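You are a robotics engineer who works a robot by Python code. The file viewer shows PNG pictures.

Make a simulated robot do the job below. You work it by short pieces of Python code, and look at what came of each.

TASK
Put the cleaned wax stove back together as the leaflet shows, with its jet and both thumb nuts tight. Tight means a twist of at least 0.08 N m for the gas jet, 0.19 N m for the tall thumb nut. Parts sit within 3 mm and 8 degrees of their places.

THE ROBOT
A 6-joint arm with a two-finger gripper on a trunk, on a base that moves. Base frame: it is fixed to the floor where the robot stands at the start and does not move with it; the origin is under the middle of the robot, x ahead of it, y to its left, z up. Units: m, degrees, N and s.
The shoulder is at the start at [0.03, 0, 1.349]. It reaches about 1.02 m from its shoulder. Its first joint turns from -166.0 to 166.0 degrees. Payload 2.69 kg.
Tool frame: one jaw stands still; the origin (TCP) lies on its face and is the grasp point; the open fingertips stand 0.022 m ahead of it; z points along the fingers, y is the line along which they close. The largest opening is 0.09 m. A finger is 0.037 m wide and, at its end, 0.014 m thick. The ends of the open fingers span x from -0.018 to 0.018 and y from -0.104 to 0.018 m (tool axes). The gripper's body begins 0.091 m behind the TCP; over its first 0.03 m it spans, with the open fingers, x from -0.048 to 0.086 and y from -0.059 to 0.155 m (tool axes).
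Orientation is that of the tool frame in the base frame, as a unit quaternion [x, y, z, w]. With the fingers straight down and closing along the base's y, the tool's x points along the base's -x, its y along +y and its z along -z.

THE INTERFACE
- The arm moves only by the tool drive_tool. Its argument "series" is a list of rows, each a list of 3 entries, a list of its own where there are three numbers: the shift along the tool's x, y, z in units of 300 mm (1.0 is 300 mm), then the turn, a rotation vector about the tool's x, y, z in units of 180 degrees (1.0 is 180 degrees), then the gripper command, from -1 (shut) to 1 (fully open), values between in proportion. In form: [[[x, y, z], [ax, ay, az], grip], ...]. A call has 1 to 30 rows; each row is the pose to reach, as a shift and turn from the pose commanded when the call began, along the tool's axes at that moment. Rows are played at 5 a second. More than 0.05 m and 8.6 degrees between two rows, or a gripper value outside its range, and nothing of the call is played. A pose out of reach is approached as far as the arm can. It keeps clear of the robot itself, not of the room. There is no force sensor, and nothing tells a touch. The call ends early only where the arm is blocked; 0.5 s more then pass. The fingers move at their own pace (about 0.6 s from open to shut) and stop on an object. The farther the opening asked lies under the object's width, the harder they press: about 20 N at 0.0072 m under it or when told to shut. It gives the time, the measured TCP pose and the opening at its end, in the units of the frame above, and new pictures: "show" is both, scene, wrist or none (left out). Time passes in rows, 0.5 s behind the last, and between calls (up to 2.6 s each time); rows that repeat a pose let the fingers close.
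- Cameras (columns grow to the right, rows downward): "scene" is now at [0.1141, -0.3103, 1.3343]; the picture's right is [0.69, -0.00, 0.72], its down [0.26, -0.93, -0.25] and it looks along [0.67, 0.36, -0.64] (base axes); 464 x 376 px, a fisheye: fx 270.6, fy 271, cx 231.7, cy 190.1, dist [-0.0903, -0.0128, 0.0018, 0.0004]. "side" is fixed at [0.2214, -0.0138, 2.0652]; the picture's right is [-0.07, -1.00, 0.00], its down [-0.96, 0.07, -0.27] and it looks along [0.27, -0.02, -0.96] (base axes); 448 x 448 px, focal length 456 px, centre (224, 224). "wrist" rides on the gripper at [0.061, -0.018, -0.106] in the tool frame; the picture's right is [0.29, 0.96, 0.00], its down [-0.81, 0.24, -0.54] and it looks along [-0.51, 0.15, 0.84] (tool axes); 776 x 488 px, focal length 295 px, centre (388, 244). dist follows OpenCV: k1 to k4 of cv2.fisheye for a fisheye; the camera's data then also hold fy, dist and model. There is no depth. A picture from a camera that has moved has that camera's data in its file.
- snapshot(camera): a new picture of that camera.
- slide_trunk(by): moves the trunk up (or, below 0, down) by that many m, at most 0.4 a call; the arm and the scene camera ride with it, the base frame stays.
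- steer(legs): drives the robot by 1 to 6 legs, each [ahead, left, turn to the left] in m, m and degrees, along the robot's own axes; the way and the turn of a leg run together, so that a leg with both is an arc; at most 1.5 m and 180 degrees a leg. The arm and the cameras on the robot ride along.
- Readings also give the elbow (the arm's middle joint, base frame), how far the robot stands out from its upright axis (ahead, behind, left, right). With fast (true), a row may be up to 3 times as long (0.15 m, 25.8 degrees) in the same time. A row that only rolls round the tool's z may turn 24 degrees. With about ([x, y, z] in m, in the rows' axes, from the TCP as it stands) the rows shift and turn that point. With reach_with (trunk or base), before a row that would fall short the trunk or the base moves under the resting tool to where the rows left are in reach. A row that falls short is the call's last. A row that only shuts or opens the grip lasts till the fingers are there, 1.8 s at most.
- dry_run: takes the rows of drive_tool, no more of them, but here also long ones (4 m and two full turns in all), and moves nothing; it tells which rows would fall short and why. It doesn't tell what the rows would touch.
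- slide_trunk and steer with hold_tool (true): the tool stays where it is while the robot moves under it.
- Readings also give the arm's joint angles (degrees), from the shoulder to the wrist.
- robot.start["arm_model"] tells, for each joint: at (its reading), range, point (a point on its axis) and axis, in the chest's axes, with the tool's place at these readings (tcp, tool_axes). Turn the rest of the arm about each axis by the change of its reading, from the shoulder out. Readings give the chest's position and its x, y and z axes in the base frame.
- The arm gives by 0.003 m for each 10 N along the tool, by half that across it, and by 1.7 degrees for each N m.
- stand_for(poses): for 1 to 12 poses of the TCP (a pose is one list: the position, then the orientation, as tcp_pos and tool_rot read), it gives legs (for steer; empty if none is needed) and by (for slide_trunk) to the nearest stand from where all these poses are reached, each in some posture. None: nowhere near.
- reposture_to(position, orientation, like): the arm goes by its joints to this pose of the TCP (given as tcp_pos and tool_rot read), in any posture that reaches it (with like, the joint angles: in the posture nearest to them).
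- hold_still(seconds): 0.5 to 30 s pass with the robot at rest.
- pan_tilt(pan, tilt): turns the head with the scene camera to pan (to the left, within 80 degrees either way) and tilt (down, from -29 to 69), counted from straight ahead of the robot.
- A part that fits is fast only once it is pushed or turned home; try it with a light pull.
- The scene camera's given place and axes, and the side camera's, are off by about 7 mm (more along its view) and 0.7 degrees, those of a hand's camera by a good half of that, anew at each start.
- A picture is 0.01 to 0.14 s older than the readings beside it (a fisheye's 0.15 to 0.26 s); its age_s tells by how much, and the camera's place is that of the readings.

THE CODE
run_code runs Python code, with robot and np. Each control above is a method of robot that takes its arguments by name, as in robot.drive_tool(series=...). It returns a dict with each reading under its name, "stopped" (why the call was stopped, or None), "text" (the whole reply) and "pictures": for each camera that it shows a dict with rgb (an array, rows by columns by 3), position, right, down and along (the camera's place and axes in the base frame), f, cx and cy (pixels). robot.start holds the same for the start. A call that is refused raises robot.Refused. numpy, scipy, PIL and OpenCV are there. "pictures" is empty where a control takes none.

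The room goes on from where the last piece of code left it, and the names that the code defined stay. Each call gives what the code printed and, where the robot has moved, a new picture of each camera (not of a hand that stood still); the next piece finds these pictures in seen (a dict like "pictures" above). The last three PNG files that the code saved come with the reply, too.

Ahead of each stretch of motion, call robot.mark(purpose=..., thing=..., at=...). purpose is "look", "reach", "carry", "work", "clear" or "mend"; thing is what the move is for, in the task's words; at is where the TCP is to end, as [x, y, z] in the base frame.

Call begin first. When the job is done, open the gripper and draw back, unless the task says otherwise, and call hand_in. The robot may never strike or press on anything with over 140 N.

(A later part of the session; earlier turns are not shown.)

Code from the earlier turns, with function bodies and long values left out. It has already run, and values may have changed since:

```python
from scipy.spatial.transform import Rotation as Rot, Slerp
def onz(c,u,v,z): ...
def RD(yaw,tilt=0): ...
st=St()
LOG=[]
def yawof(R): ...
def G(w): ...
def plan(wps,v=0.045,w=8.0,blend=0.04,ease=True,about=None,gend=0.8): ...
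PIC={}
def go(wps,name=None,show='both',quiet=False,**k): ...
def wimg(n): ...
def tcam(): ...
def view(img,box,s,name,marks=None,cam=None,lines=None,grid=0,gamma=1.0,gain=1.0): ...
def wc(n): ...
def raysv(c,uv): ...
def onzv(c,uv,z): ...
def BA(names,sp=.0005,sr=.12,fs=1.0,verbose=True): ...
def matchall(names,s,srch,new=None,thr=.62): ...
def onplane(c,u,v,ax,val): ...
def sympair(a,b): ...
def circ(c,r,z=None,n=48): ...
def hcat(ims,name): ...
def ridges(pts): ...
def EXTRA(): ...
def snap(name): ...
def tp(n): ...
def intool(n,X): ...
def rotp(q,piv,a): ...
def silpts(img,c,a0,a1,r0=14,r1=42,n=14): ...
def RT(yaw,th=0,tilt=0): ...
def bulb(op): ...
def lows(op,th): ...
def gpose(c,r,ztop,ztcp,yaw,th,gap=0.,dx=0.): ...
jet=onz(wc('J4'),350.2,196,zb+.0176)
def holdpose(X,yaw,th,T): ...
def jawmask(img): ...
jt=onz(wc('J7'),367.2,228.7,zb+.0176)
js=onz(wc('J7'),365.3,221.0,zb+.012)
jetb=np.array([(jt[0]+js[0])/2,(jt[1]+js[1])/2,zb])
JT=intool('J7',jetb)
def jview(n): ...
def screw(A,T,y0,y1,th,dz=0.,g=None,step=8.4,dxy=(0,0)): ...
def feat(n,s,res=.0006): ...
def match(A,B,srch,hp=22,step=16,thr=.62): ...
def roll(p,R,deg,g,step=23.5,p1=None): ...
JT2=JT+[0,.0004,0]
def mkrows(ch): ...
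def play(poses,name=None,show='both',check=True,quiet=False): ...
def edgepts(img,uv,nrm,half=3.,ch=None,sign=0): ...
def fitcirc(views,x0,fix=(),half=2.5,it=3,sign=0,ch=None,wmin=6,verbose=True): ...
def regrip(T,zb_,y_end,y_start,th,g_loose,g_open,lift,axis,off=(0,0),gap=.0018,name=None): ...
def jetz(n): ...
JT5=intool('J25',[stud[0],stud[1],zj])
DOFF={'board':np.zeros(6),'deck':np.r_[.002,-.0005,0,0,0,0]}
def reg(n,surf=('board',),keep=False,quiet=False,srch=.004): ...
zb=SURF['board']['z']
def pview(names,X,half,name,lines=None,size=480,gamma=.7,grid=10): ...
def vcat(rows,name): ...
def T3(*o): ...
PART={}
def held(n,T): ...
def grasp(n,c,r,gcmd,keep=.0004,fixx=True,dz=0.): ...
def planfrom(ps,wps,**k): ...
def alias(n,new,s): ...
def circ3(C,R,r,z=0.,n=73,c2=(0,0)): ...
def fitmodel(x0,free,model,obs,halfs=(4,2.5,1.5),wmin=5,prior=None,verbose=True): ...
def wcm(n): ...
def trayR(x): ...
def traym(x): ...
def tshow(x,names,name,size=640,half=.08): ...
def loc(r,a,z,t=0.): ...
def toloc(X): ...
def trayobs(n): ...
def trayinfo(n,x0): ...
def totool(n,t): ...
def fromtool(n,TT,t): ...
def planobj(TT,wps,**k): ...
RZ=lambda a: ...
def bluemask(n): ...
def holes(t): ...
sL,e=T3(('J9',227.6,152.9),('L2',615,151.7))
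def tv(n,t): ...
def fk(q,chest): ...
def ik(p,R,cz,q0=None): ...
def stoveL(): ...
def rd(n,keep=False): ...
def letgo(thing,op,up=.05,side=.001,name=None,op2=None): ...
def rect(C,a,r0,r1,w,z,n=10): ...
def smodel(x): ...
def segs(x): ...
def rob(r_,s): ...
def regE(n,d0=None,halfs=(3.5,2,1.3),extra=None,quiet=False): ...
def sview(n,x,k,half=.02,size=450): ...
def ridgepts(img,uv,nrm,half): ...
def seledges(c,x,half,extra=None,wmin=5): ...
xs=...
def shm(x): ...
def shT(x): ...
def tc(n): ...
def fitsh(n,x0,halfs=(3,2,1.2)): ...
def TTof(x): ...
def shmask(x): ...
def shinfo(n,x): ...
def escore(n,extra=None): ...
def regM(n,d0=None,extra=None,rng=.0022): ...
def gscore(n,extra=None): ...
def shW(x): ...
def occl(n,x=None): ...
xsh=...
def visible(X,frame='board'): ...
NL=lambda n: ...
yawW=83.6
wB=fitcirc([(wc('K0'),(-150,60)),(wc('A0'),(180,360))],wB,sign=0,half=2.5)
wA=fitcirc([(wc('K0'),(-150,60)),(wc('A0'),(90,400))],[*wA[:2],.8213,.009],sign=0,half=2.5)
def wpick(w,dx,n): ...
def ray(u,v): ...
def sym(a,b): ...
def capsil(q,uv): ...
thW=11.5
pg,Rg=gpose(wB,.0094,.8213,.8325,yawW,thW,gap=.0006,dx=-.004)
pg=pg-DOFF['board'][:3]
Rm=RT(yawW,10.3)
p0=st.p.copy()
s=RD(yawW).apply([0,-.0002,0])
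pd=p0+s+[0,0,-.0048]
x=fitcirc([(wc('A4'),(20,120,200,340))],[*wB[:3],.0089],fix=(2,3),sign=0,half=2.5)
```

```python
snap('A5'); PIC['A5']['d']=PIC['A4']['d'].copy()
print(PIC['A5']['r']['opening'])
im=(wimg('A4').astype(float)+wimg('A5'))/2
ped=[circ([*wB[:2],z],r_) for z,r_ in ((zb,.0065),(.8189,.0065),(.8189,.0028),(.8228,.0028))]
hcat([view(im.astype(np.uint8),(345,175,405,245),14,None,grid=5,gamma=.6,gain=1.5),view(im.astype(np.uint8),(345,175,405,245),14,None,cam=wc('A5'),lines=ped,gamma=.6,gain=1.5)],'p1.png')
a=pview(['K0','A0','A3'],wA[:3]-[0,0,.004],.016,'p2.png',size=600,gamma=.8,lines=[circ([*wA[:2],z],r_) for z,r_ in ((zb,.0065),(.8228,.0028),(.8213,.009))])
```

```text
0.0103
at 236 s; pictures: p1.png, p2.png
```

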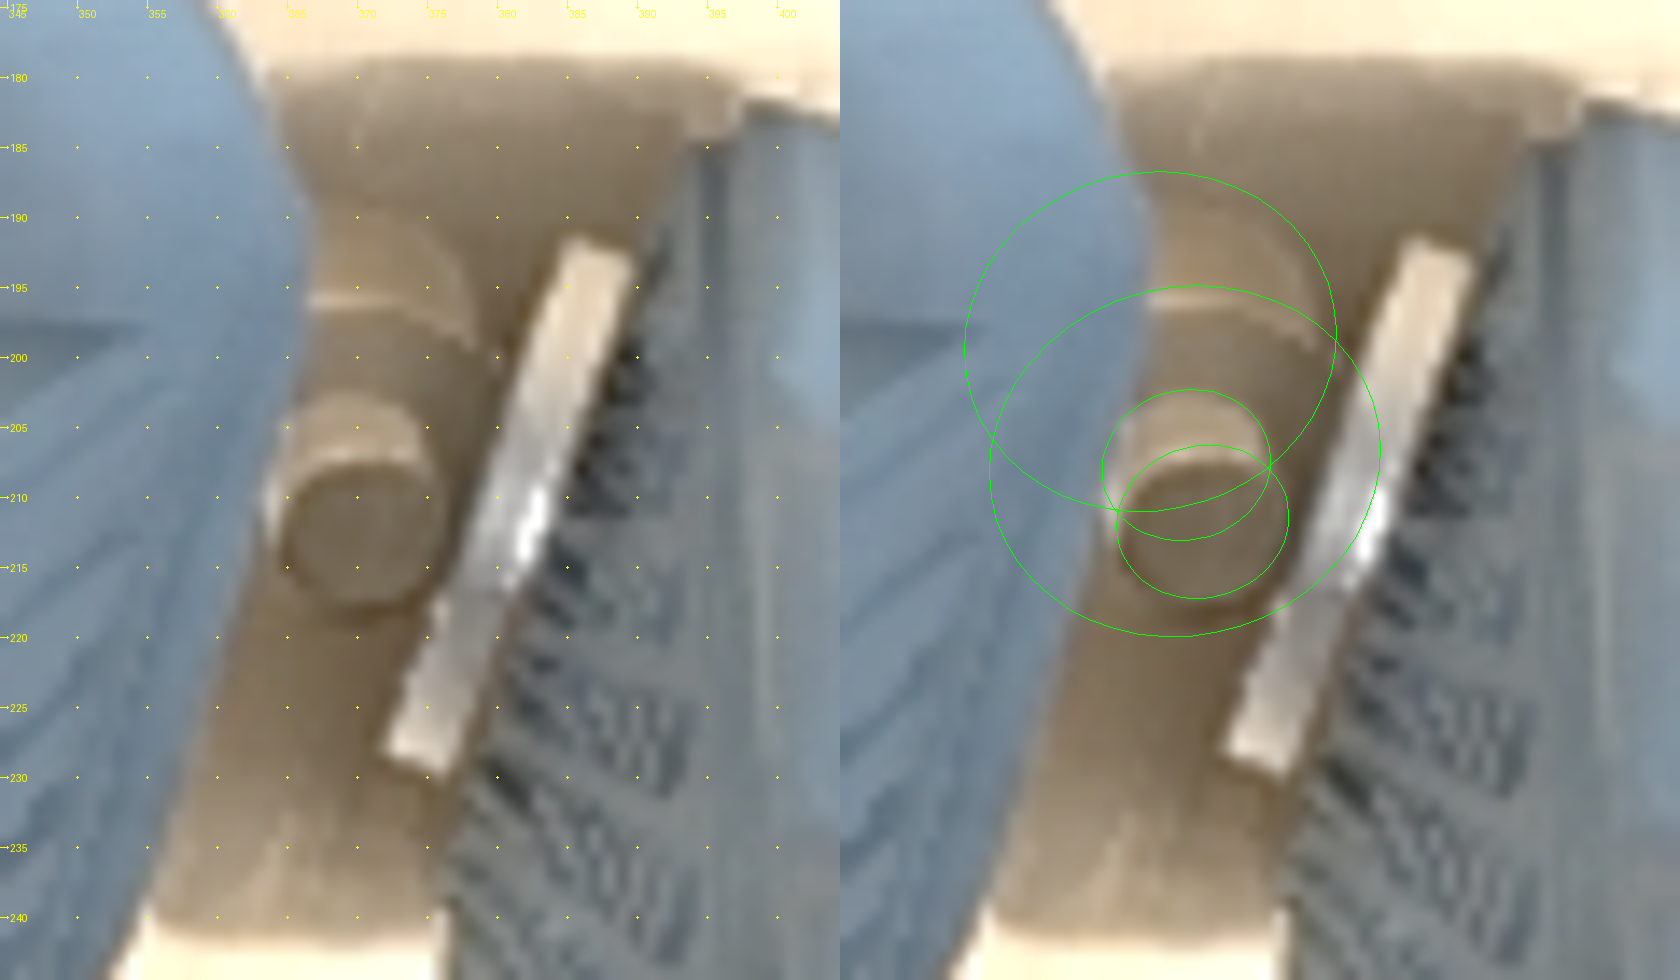

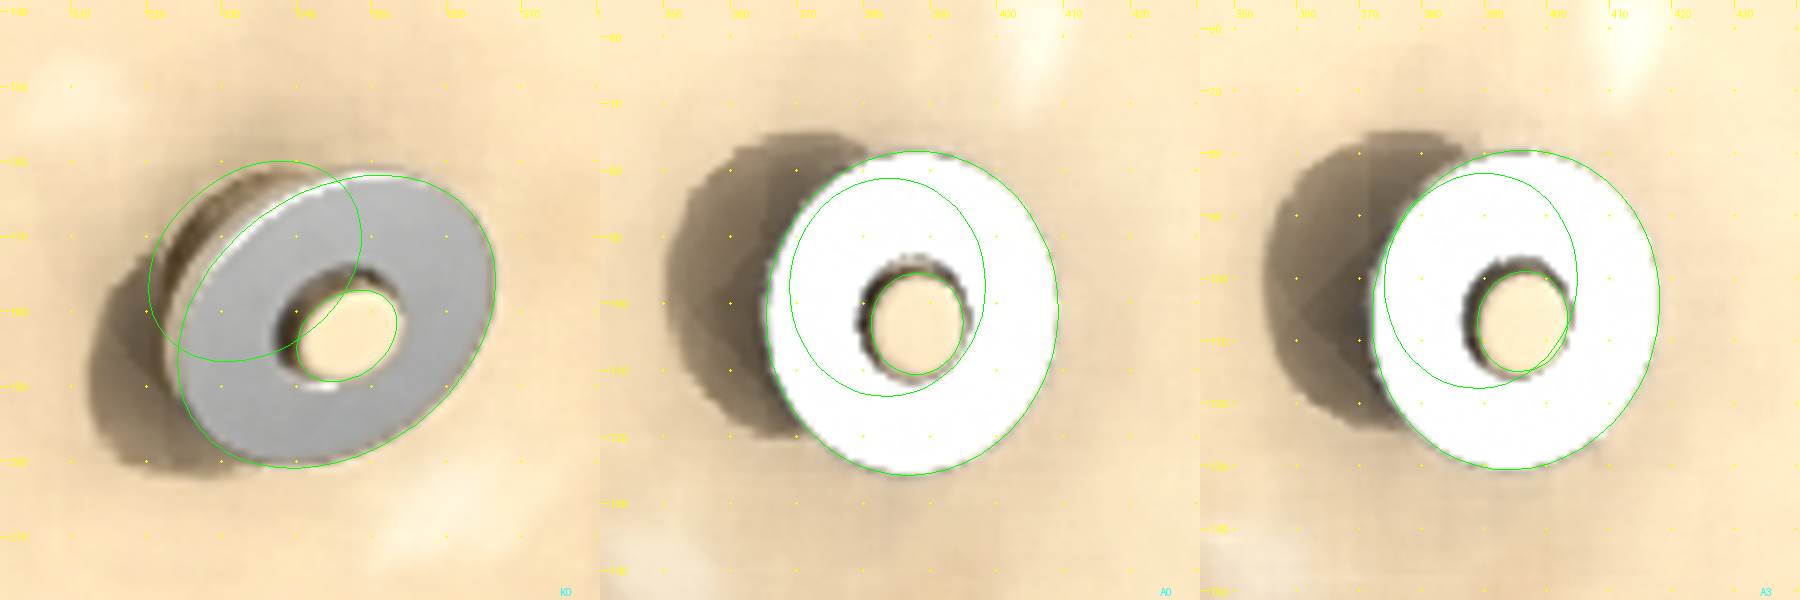

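```python
c=wc('A5'); o_,d1=ray(c,387.3,192.4); _,d2=ray(c,374.4,229.2)
ang=np.arccos(d1@d2); dm=(d1+d2)/np.linalg.norm(d1+d2); nrm=np.cross(d1,d2); nrm/=np.linalg.norm(nrm)
for r_ in (.0088,.009,.0092):
    D=r_/np.sin(ang/2); Cw=o_+dm*D; print(r_,round(D,4),np.round(Cw*1e3,2),'rel pin',np.round(RD(yawW).inv().apply(Cw-[*wB[:2],zb])*1e3,2),'tool',np.round(intool('A5',Cw)*1e3,1))
print('normal',nrm,'lean',np.degrees(np.arcsin(nrm[2])),'azimuth',np.degrees(np.arctan2(nrm[1],nrm[0])))
print('width',np.linalg.norm(ray(c,385,191.5)[1]-ray(c,389.6,193.2)[1])*D)
pin=fitcirc([(c,(0,360))],[*wB[:2],.8233,.0028],fix=(2,),half=1.5,wmin=1)
pd_=fitcirc([(c,(40,110))],[*wB[:2],.819,.006],fix=(0,1,3),half=1.5,wmin=1)
p,R=tp('A5'); print('tcp rel pin',np.round(RD(yawW).inv().apply(p-[*wB[:2],zb])*1e3,2),'tip',np.round(RD(yawW).inv().apply(p+R.apply([0,0,.022])-[*wB[:2],zb])*1e3,2),'bulb',np.round(RD(yawW).inv().apply(p+R.apply(bulb(.0103))-[*wB[:2],zb])*1e3,2))
```

```text
0.0088 0.1347 [ 379.67 -214.44  822.69] rel pin [  1.33   4.58 -12.64] tool [ 5.6 -3.4 10.1]
0.009 0.1378 [ 378.97 -213.06  820.04] rel pin [  0.04   5.43 -10.  ] tool [ 4.3 -3.1 12.8]
0.0092 0.1408 [ 378.27 -211.68  817.4 ] rel pin [-1.25  6.28 -7.36] tool [ 3.  -2.8 15.6]
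normal [ 0.9396 -0.1302 -0.3166] lean -18.45787258118825 azimuth -7.891241446257479
width 0.0023058623469145475
circle [ 384.46 -213.63  823.3     2.71] n 72 med 0.21
circle [ 384.37 -213.63  819.47    6.  ] n 14 med 0.19
tcp rel pin [ -4.28   5.93 -23.2 ] tip [-4.25 10.28 -1.63] bulb [ -4.28 -15.53 -12.08]
at 236 s; pictures: none, as the robot has not moved
```

```python
prev=None;out=[]
for e in LOG:
    g=round((e['g']+1)*45,1); o=round(e['r']['opening']*1e3,1)
    if (g,o)!=prev: out.append((e.get('name'),g,o))
    prev=(g,o)
print(out)
print(robot.start['arm_model'])
print(robot.start['text'][:1500])
```

```text
[('L1', 34.0, 33.7), ('J1', 27.0, 26.3), ('J2', 0, 13.8), ('J3', 0, 0.0), ('J4', 25.0, 24.6), ('J5', 19.5, 19.4), ('J7', 11.0, 15.8), ('J13', 8.0, 15.0), ('J15', 23.0, 23.1), ('J16', 8.0, 15.9), ('J17', 8.0, 15.3), ('J18', 8.0, 15.5), ('J19', 23.0, 23.5), ('J20', 0, 15.5), ('J23', 0, 14.9), ('J24', 23.0, 23.7), ('J25', 0, 15.7), ('J26', 0, 15.1), ('J27', 0, 16.1), ('J28', 19.5, 20.0), ('C0', 38.0, 37.6), ('C1', 24.0, 28.8), (None, 36.0, 36.0), ('T0', 9.0, 9.9), ('T2', 0, 2.4), ('T8', 7.5, 7.9), ('S0', 24.0, 23.9), ('S2', 25.0, 24.9), (None, 9.0, 14.8), ('S6', 24.0, 24.8), ('S7', 25.0, 24.8), (None, 9.0, 14.8), ('S11', 20.5, 21.1), ('I1', 2.0, 7.7), ('I6', 20.0, 19.5), ('K0', 36.0, 35.4), (None, 19.0, 25.6), ('K5', 34.0, 33.4), ('U0', 35.0, 35.7), (None, 19.0, 24.1), ('U4', 31.0, 31.3), ('W0', 17.0, 16.9), ('W1', 0.0, 4.0), ('W7', 20.0, 20.0), ('A0', 24.0, 23.7), ('A1', 23.5, 23.7), ('A2', 12.5, 10.8), ('A3', 21.5, 20.7), ('A4', 13.0, 10.3)]
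{'at': [87.02, 19.9, 0.0, 117.71, -0.01, 42.32, -87.02], 'range': [[-164.0, 164.0], [-84.0, 118.0], [0.0, 0.0], [2.0, 147.0], [-164.0, 164.0], [-115.0, 115.0], [-172.0, 172.0]], 'point': [[0.0294, 0.0027, -0.1724], [0.0293, 0.003, 0.0007], [0.0314, -0.0381, 0.1152], [0.0382, -0.1711, 0.369], [0.044, -0.2811, 0.3074], [0.053, -0.4529, 0.1198], [0.053, -0.4531, 0.0498]], 'axis': [[0.0005, -0.0023, -1.0], [0.9986, 0.052, 0.0004], [0.0, 0.0, 0.0], [0.9986, 0.052, 0.0004], [0.0354, -0.6749, -0.737], [0.9986, 0.0521, 0.0003], [0.0005, -0.0035, -1.0]], 'slides': [False, False, False, False, False, False, False], 'tcp': [0.0531, -0.4537, -0.1182], 'tool_axes': [[-1.0, -0.0001, -0.0005], [-0.0001, 1.0, -0.0035], [0.0005, -0.0035, -1.0]]}
t: 0.0
tcp_pos: [0.0545, -0.4589, 1.2269]
tool_rot: [-0.001, 1.0, 0.001, 0.0]
opening: 0.0902
joint angles: [87.0, 19.9, 0.0, 117.7, 0.0, 42.3, -87.0]
elbow: [0.0368, -0.1738, 1.7172]
trunk travel left (down, up): [-0.418, 0.122]
robot x, y, heading: [-0.0, 0.0001, -0.0]
stands out: [0.27, 0.27, 0.27, 0.566]
chest position: [-0.0, -0.0033, 1.3496]
chest axes: [[1.0, 0.0, -0.0005], [0.0, 1.0, 0.0023], [0.0005, -0.0023, 1.0]]
head pan, tilt: [-46.5, -21.4]
at 236 s; pictures: none, as the robot has not moved
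```

```python
c=tcam(); im=wimg('A3').astype(int); op=PIC['A3']['r']['opening']
im2=wimg('K0').astype(int); 
def sil(im,us):
    out=[]
    for u in us:
        col=(im[:,u,2]-im[:,u,0])>12
        for v in range(120,400):
            if col[v:v+6].all(): out.append((u,v-.5)); break
    return np.array(out)
S=sil(im2,range(4,300,8))
for xx in (.0133,.019):
    P=np.array([onplane(c,u,v,0,xx) for u,v in S]); print(xx,[(round(a[1]*1e3),round(a[2]*1e3)) for a in P])
print(bulb(.0354))
view(wimg('K0'),(0,120,400,400),3,'p1.png',marks=[tuple(s) for s in S],gamma=.7)
```

```text
0.0133 [(-68, -75), (-68, -74), (-68, -72), (-68, -71), (-68, -70), (-68, -68), (-68, -67), (-68, -66), (-68, -64), (-67, -62), (-67, -61), (-67, -59), (-66, -58), (-67, -55), (-67, -53), (-66, -51), (-66, -49), (-66, -47), (-65, -45), (-65, -43), (-65, -39), (-66, -35), (-65, -31), (-65, -28), (-64, -25), (-63, -22), (-65, -15), (-64, -9), (-64, -5), (-62, -1), (-63, 8), (-62, 13), (-60, 16), (-60, 26), (-59, 33), (-56, 37), (-52, 37)]
0.019 [(-62, -79), (-62, -78), (-62, -77), (-62, -76), (-62, -75), (-62, -73), (-62, -72), (-62, -71), (-62, -69), (-62, -68), (-61, -67), (-61, -65), (-61, -64), (-61, -62), (-61, -60), (-61, -58), (-61, -56), (-60, -54), (-60, -52), (-59, -51), (-59, -47), (-60, -44), (-60, -40), (-60, -37), (-59, -35), (-58, -33), (-59, -26), (-59, -21), (-58, -17), (-57, -14), (-58, -6), (-57, -2), (-55, 2), (-55, 10), (-54, 17), (-51, 20), (-48, 20)]
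[ 0.     -0.048   0.0101]
at 236 s; pictures: p1.png
```

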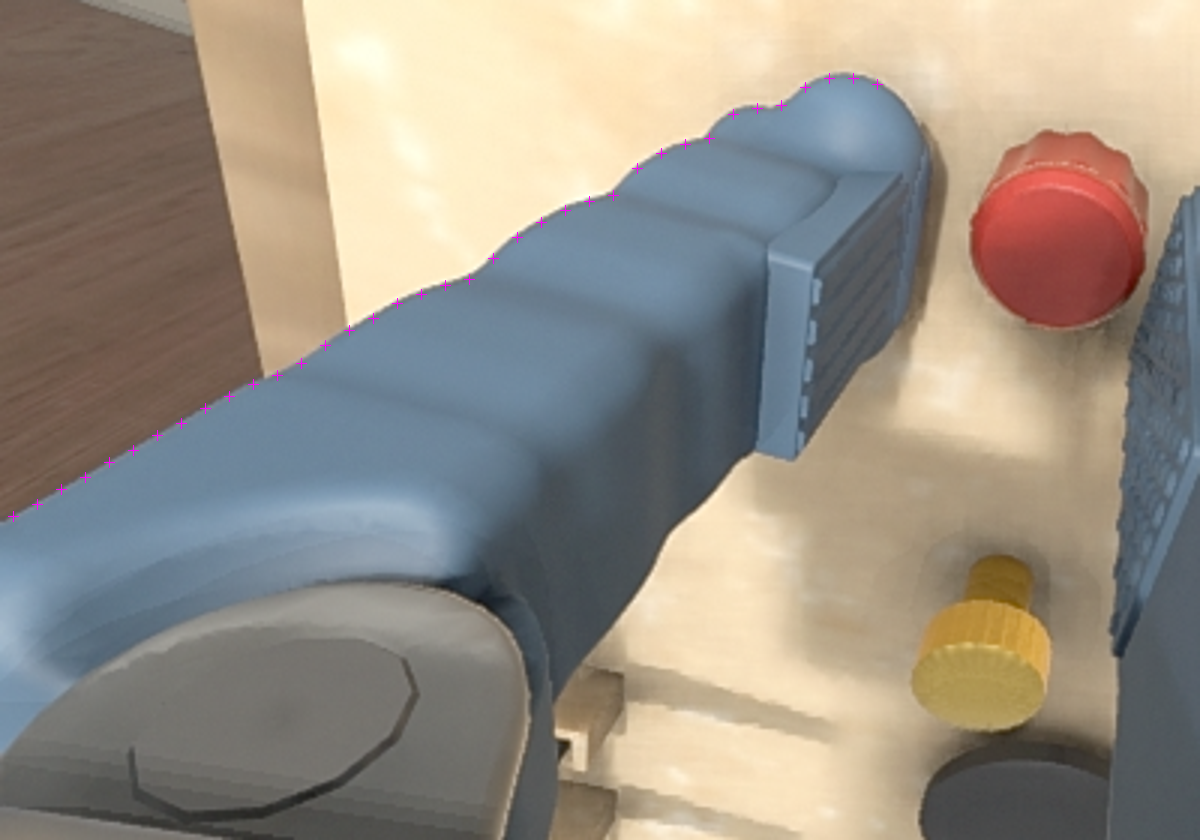

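```python
p0=st.p.copy(); s=RD(yawW).apply([0,1,0])
robot.mark(purpose='mend',thing='washer',at=[float(a) for a in p0+[0,0,.004]])
play([(p0+[0,0,.002],st.R,G(.019)),(p0+s*.0003+[0,0,.0035],st.R,G(.019)),(p0+s*.0008+[0,0,.004],st.R,G(.019))],'A6',show='wrist'); reg('A6',('board',))
def disc(x,r=.009,t=.0022):
    "x: centre, azimuth/10, elevation/10 of the normal"
    az,el=x[3]*10,x[4]*10; n=np.array([np.cos(az)*np.cos(el),np.sin(az)*np.cos(el),np.sin(el)]); a=np.cross([0,0,1.],n); a/=np.linalg.norm(a); b=np.cross(n,a)
    q=np.linspace(0,2*np.pi,49); cc=lambda r_,h: x[:3]+n*h+r_*(np.cos(q)[:,None]*a+np.sin(q)[:,None]*b)
    return {'f':cc(r,t/2),'b':cc(r,-t/2),'hf':cc(.0036,t/2),'hb':cc(.0036,-t/2)}
xB=np.array([.3787,-.2125,.8189,np.radians(-7.9)/10,np.radians(-18.5)/10])
pview(['A5','A6'],xB[:3],.016,'p1.png',size=800,gamma=.55,lines=[disc(xB)['f'],disc(xB)['b']])
```

```text
t 236.9 tcp [ 0.3788 -0.2097  0.8367] yaw 83.4 err mm [ 3.2 -2.1  2.1] rot err [-0.1  -0.03 -0.19] open 0.0192 J [11.0, 22.1, 0.0, 129.8, -1.6, 39.5, -93.1] chestz 1.0196 stop None
A6 board matches 436 med 0.22 d mm [ 1.2  -1.38  0.67] deg [-0.17  0.1   0.08]
at 237 s; pictures: scene, wrist, side, p1.png
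```

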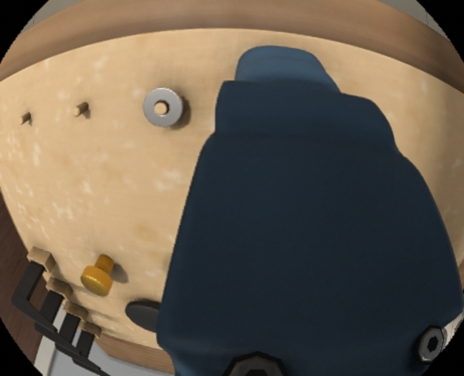

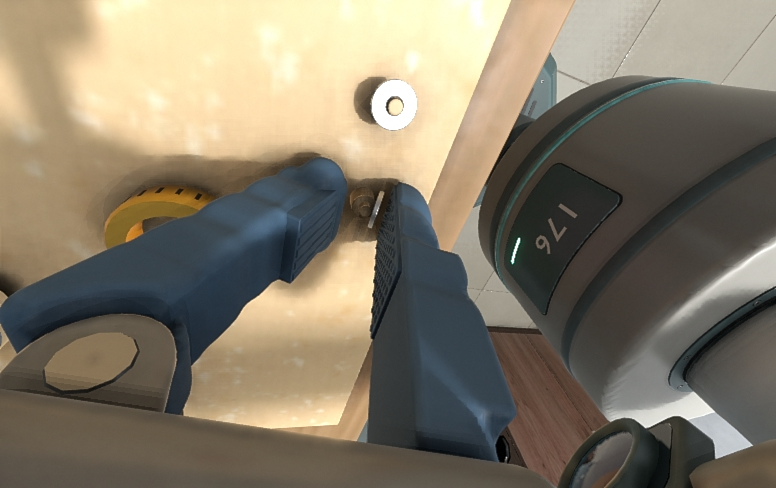

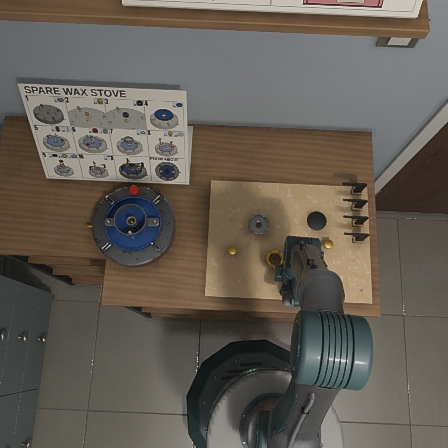

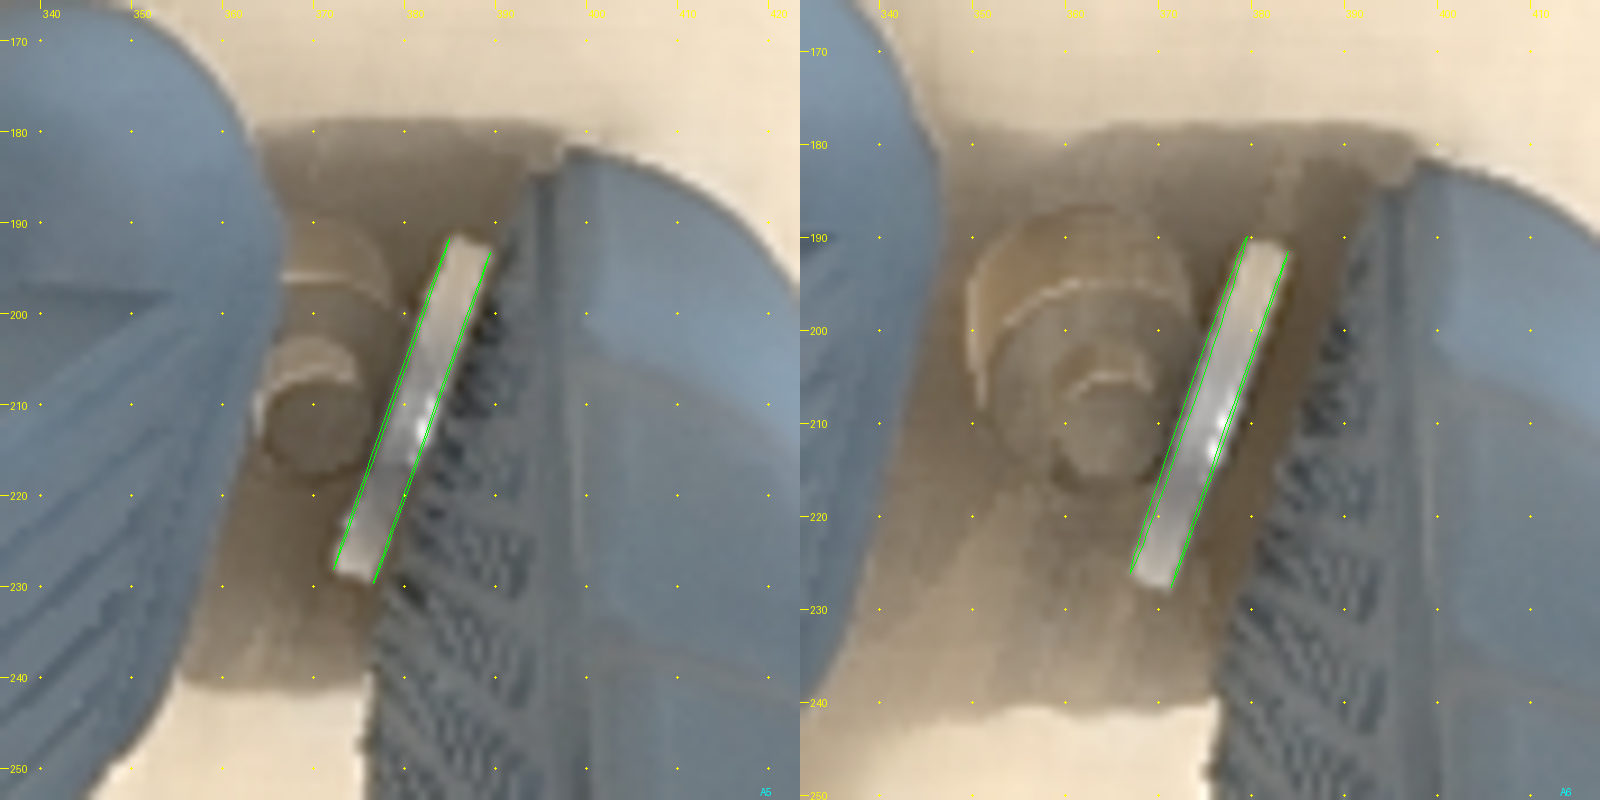

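```python
thW=8.6; DOFF['board']=np.r_[.001,-.0013,-.0003,0,0,0]
wA[2]=.8213; wA[3]=.009
pg,Rg=gpose(wA,.0094,.8213,.8324,yawW,thW,gap=.0007,dx=-.004); pg=pg-DOFF['board'][:3]
robot.mark(purpose='reach',thing='washer',at=[float(a) for a in pg])
p0=st.p.copy(); s=RD(yawW).apply([0,1,0])
go([(p0+s*.001+[0,0,.027],st.R,G(.0215),.012),(pg+[0,0,.028],Rg,None,.02),(pg+[0,0,.0022],Rg,None,.009)],'A7',blend=[.006,.008],show='wrist'); reg('A7',('board',))
x=fitcirc([(wc('A7'),(90,400))],[*wA[:3],.0089],fix=(2,3),sign=0,half=2.5); print(np.round((x[:3]-wA[:3])*1e3,2), np.round(tp('A7')[0]*1e3,1), np.round(intool('A7',x[:3])*1e3,1))
print('th',np.degrees(np.arcsin(tp('A7')[1].apply([0,1,0])[2])))
pview(['A7'],wA[:3],.03,'p1.png',size=900,gamma=.7,lines=[circ(x[:3],x[3]),circ(x[:3]-[0,0,.0021],x[3]),circ(x[:3],.0036),disc(xB)['f'],disc(xB)['b']])
```

```text
t 238.7 tcp [ 0.3716 -0.2546  0.8355] yaw 83.4 err mm [ 1.1 -2.4  0.6] rot err [-0.25  0.11 -0.25] open 0.0218 J [17.7, 21.2, 0.0, 130.8, -2.9, 36.4, -98.5] chestz 1.0196 stop None
A7 board matches 540 med 0.26 d mm [ 0.5  -1.53  0.07] deg [-0.11  0.16  0.04]
circle [ 379.35 -258.39  821.3     8.9 ] n 61 med 0.15
[-0.03 -0.01  0.  ] [ 371.  -253.7  835. ] [  3.7 -10.8  12.2]
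th 8.745962548864618
at 239 s; pictures: scene, wrist, side, p1.png
```

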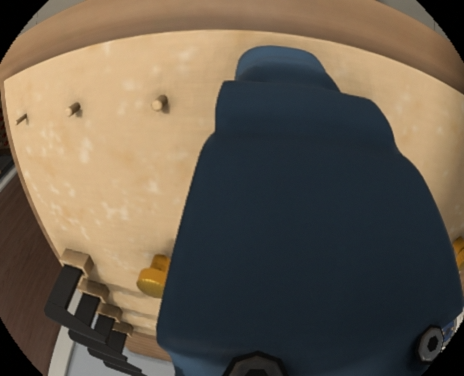

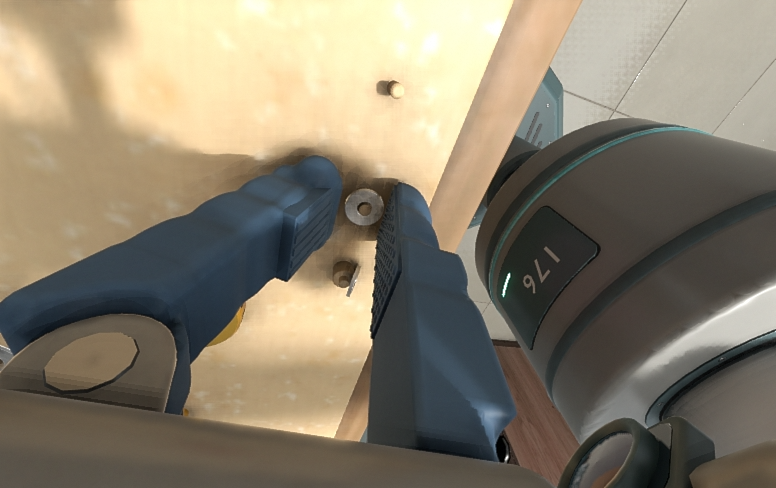

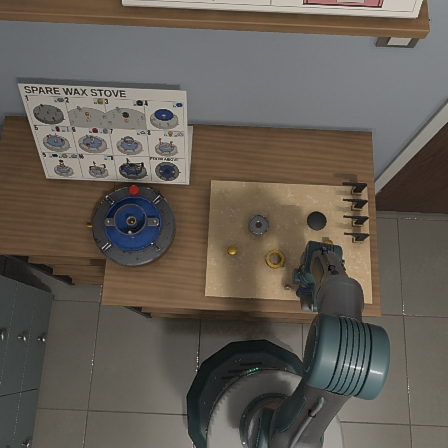

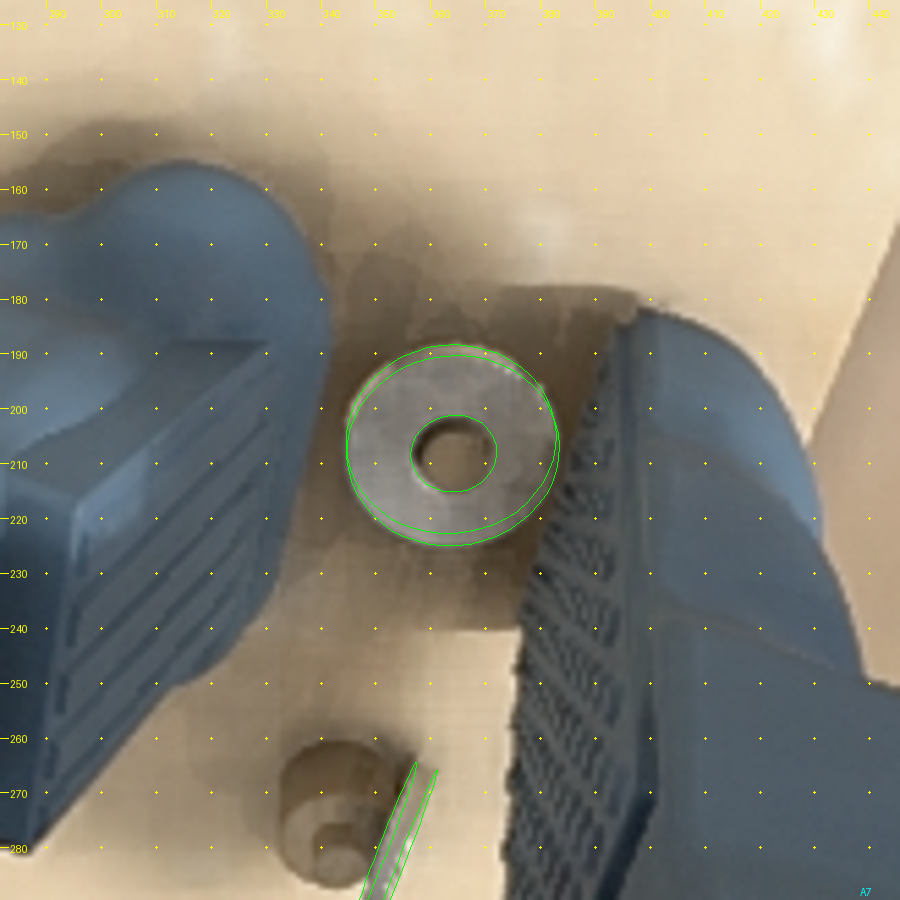

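```python
p0=st.p.copy(); s=RD(yawW).apply([0,-.0007,0]); pd=p0+s+[0,0,-.0036]
r=play([(p0+s+[0,0,-.0012],st.R,st.g),(pd,st.R,st.g)],'A8',show='wrist'); reg('A8',('board',))
x=fitcirc([(wc('A8'),(40,330))],[*wA[:3],.0089],fix=(2,3),sign=0,half=2.0); print(np.round((x[:3]-wA[:3])*1e3,2), np.round(tp('A8')[0]*1e3,2), np.round(intool('A8',x[:3])*1e3,1))
print('th',np.degrees(np.arcsin(tp('A8')[1].apply([0,1,0])[2])))
pview(['A8'],wA[:3],.02,'p1.png',size=800,gamma=.7,lines=[circ(x[:3],x[3]),circ(x[:3]-[0,0,.0021],x[3]),circ(x[:3],.0036)])
```

```text
t 239.4 tcp [ 0.3741 -0.2538  0.8342] yaw 83.4 err mm [ 2.9 -1.6  2.9] rot err [-0.26 -0.06 -0.25] open 0.0218 J [17.6, 21.7, 0.0, 130.6, -2.9, 36.1, -98.4] chestz 1.0197 stop None
A8 board matches 526 med 0.25 d mm [ 1.27 -1.54  1.61] deg [-0.13  0.1   0.03]
circle [ 380.11 -258.37  821.3     8.9 ] n 59 med 0.21
[0.73 0.   0.  ] [ 372.42 -253.78  832.91] [ 3.7 -9.8 10.3]
th 8.683945800506631
at 239 s; pictures: scene, wrist, side, p1.png
```

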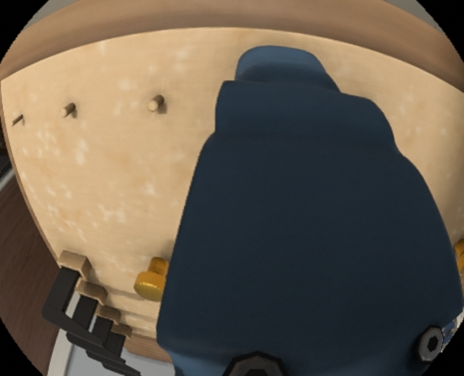

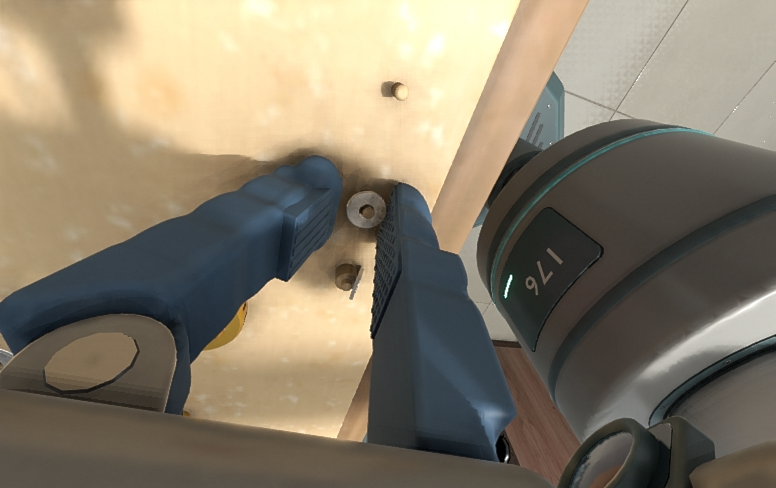

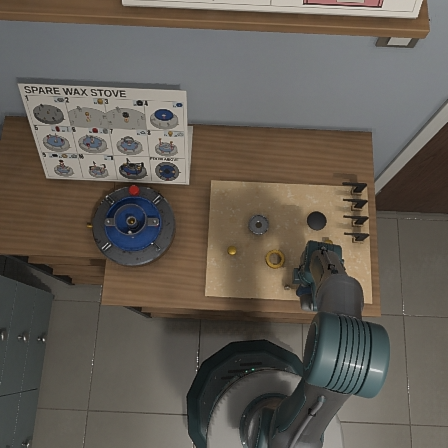

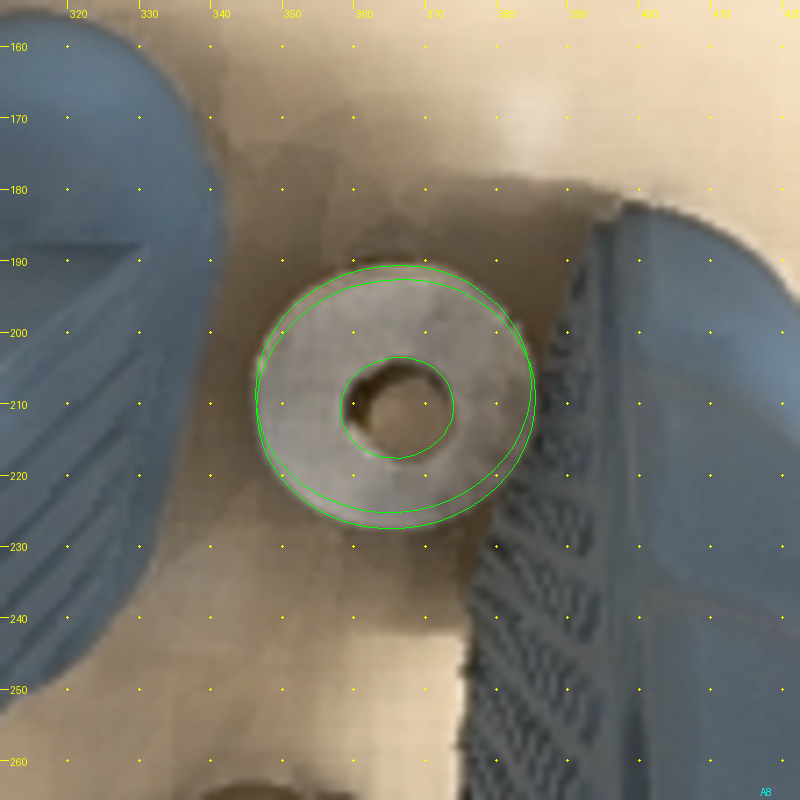

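```python
r=play([(st.p,st.R,G(.0163))]*2,'A9',show='wrist'); reg('A9',('board',))
def discT(x,r=.0089,t=.0021):
    R=Rot.from_rotvec([x[3]*10,x[4]*10,0]); cc=lambda r_,h: x[:3]+R.apply(circ([0,0,h],r_,n=49))
    return {'f':cc(r,0),'b':cc(r,-t),'hf':cc(.0036,0)}
x=fitcirc([(wc('A9'),(40,120,200,330))],[*wA[:3],.0089],fix=(2,3),sign=0,half=2.0); print(np.round((x[:3]-wA[:3])*1e3,2), np.round(tp('A9')[0]*1e3,2), np.round(intool('A9',x[:3])*1e3,1))
pview(['A8','A9'],wA[:3],.02,'p1.png',size=800,gamma=.7,lines=[circ(x[:3],x[3]),circ(x[:3]-[0,0,.0021],x[3]),circ(x[:3],.0036)])
```

```text
t 240.1 tcp [ 0.3742 -0.254   0.8337] yaw 83.3 err mm [ 3.  -1.8  2.4] rot err [ 0.05 -0.24 -0.27] open 0.0173 J [17.7, 21.7, 0.0, 130.7, -2.7, 35.8, -98.7] chestz 1.0196 stop None
A9 board matches 524 med 0.25 d mm [ 1.43 -1.67  1.02] deg [-0.05 -0.05 -0.01]
circle [ 380.08 -258.33  821.3     8.9 ] n 44 med 0.10
[0.7  0.05 0.  ] [ 372.58 -253.91  832.32] [ 3.5 -9.5  9.7]
at 240 s; pictures: scene, wrist, side, p1.png
```

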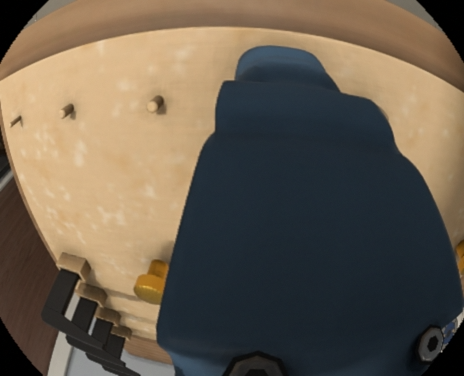

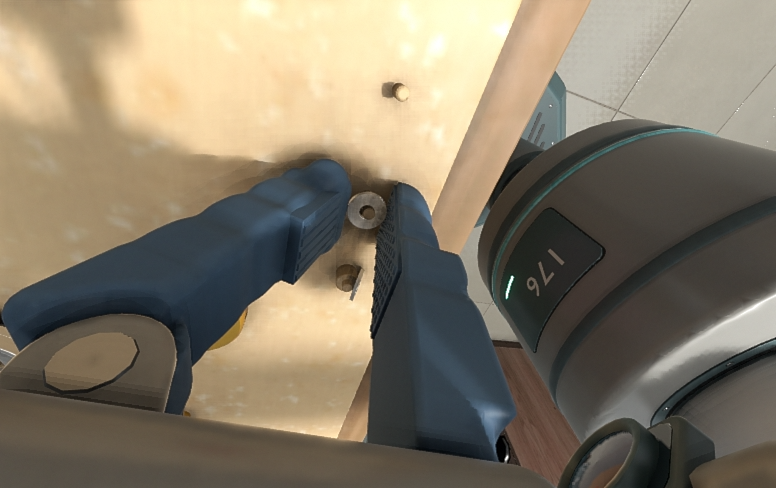

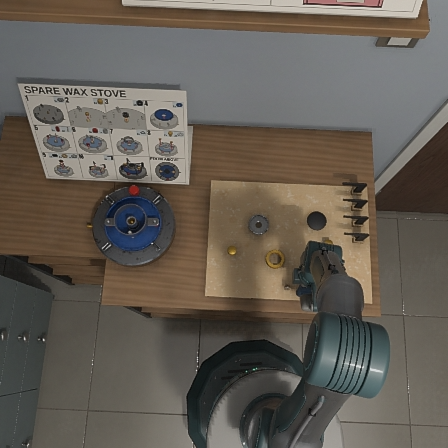

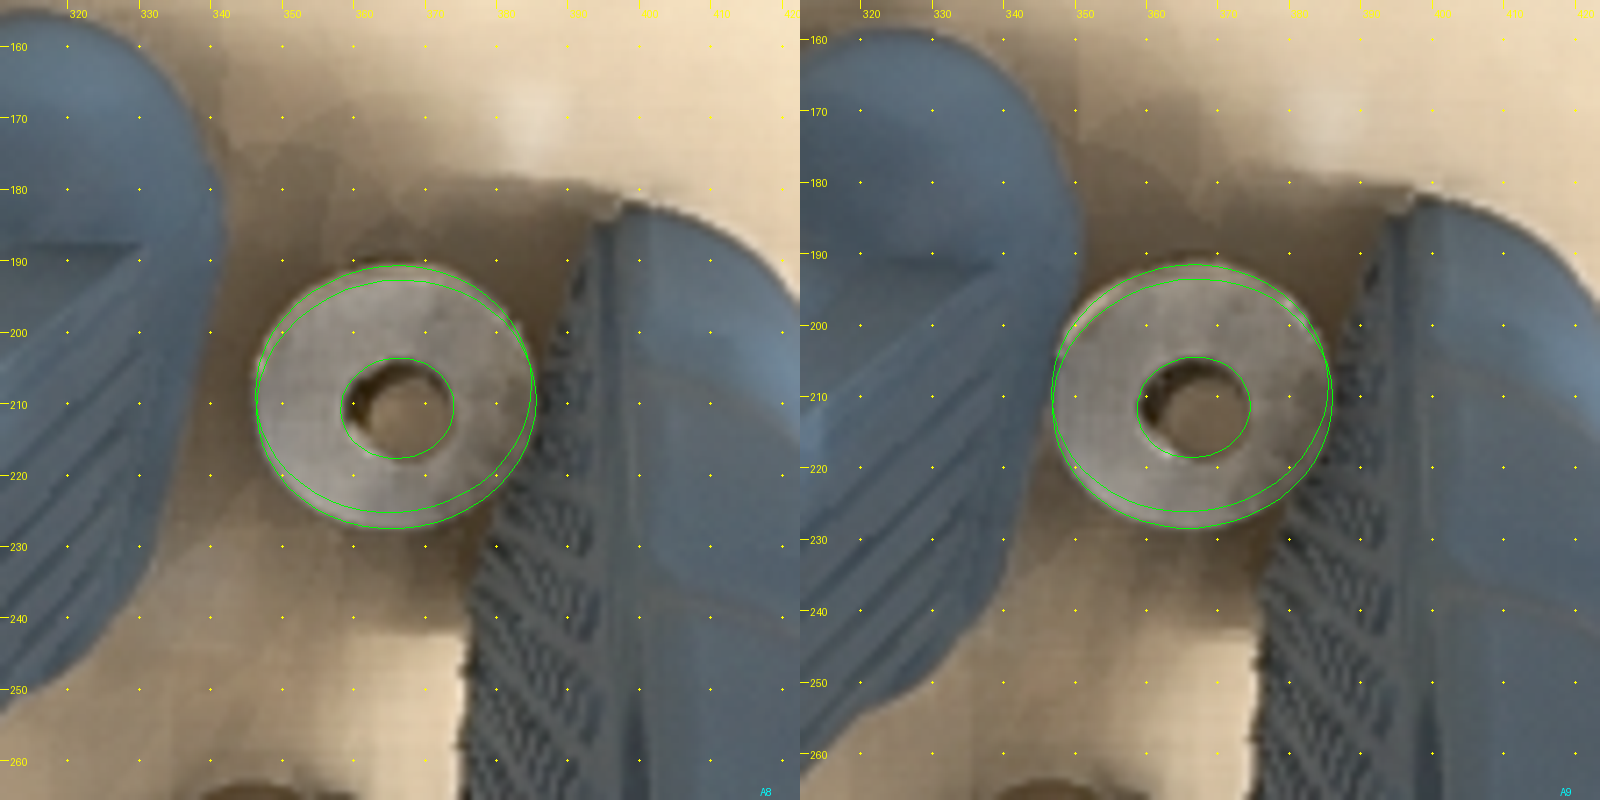

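```python
Ta=intool('A9',x[:3])
p0=st.p.copy(); s=RD(yawW).apply([0,.0004,0])
play([(p0+s+[0,0,.0018],st.R,st.g),(p0+s+[0,0,.0036],st.R,st.g)],'A10',show='wrist'); reg('A10',('board',))
X=held('A10',Ta); x=fitcirc([(wc('A10'),(40,120,200,330))],[*X,.0089],fix=(2,3),sign=0,half=2.5); print(np.round((x[:3]-X)*1e3,2), np.round(X*1e3,2))
pview(['A10'],X,.02,'p1.png',size=800,gamma=.7,lines=[circ(X,x[3]),circ(X-[0,0,.0021],x[3]),circ(X,.0036)])
```

```text
t 240.8 tcp [ 0.3746 -0.2536  0.8355] yaw 83.3 err mm [ 3.8 -1.4  0.6] rot err [-0.12 -0.39 -0.26] open 0.0175 J [17.7, 21.2, 0.0, 130.8, -2.8, 36.1, -98.6] chestz 1.0197 stop None
A10 board matches 538 med 0.22 d mm [ 1.65 -1.46  0.04] deg [-0.1  -0.13  0.01]
circle [ 379.99 -258.11  823.93    8.9 ] n 43 med 0.18
[ 0.06 -0.03  0.  ] [ 379.92 -258.08  823.93]
at 241 s; pictures: scene, wrist, side, p1.png
```

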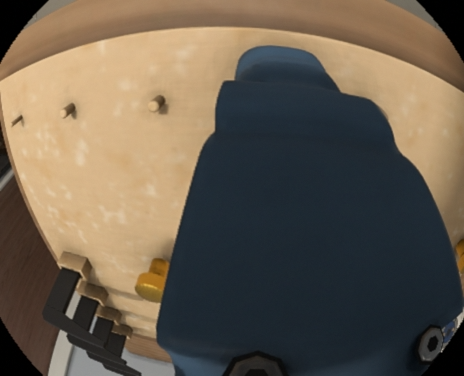

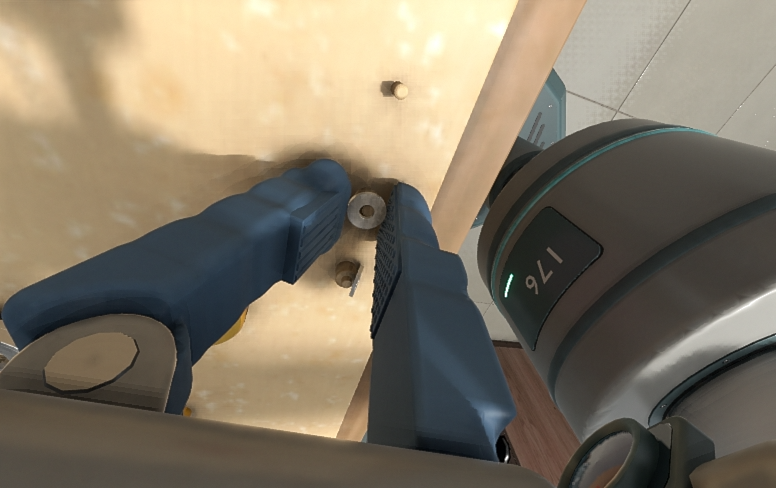

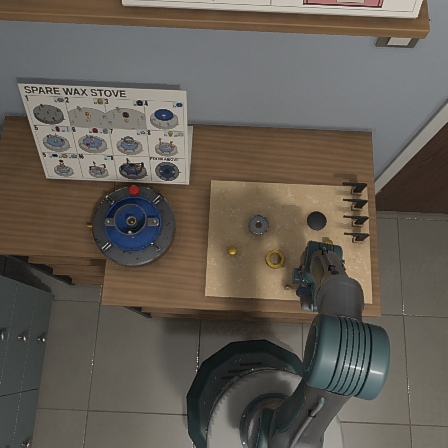

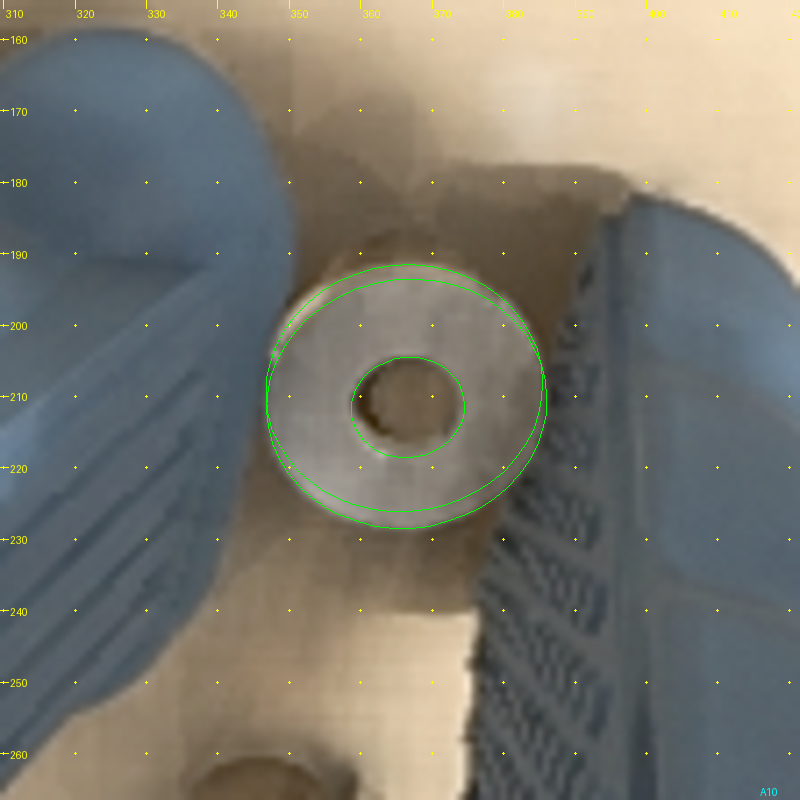

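```python
DOFF['deck']=np.array([.005,0,.0005,np.radians(-.1),0,np.radians(.7)])
Rp=RT(86.1,thW); tgt=np.array([sL[0],sL[1]+.0008,.8837+.0035+.0021])-DOFF['deck'][:3]; pp=tgt-Rp.apply(Ta)
robot.mark(purpose='carry',thing='washer',at=[float(a) for a in pp-[0,0,.008]])
p0=st.p.copy()
ps=plan([(p0+[0,0,.008],None,None,.006),(p0+[.01,.02,.085],None,None,.028),(pp+[0,0,.042],Rp,None,.04),(pp,Rp,None,.016)],blend=[.003,.04,.016]); print(len(ps))
play(ps,'A11')
PIC['A11']['d']=DOFF['deck'].copy(); regM('A11',extra=occl('A11'))
X=held('A11',Ta); x=fitcirc([(wc('A11'),(40,120,200,330))],[*X,.0089],fix=(2,3),sign=0,half=2.5); print(np.round((x[:3]-X)*1e3,2), np.round((x[:3]-[0,0,.0021]-sL)*1e3,2))
Lw=[circ(X,x[3]),circ(X,.0036),circ(sL,.0023)]+list(smodel(xs).values())+list(shW(xsh).values())
hcat([view(wimg('A11'),(170,0,600,330),2.5,None,cam=wc('A11'),lines=Lw,gamma=.8),pview(['A11'],X,.018,None,size=700,gamma=.7,lines=Lw[:3])[0]],'p1.png')
```

```text
21
t 246.3 tcp [0.5808 0.2665 0.9011] yaw 85.9 err mm [ 5.  -1.8  1.3] rot err [-0.06 -0.08 -0.16] open 0.0175 J [-34.4, 51.9, 0.0, 59.6, 5.3, 75.1, -53.0] chestz 1.02 stop None
A11 edges 156 med 0.13 d mm [3.78 0.33 1.03] deg [-0.06  0.06  0.54]
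scores [114, 112, 112, 112]
circle [587.49 264.72 889.83   8.9 ] n 45 med 0.24
[0.2  0.05 0.  ] [-0.99  1.24  3.92]
at 246 s; pictures: scene, wrist, side, p1.png
```

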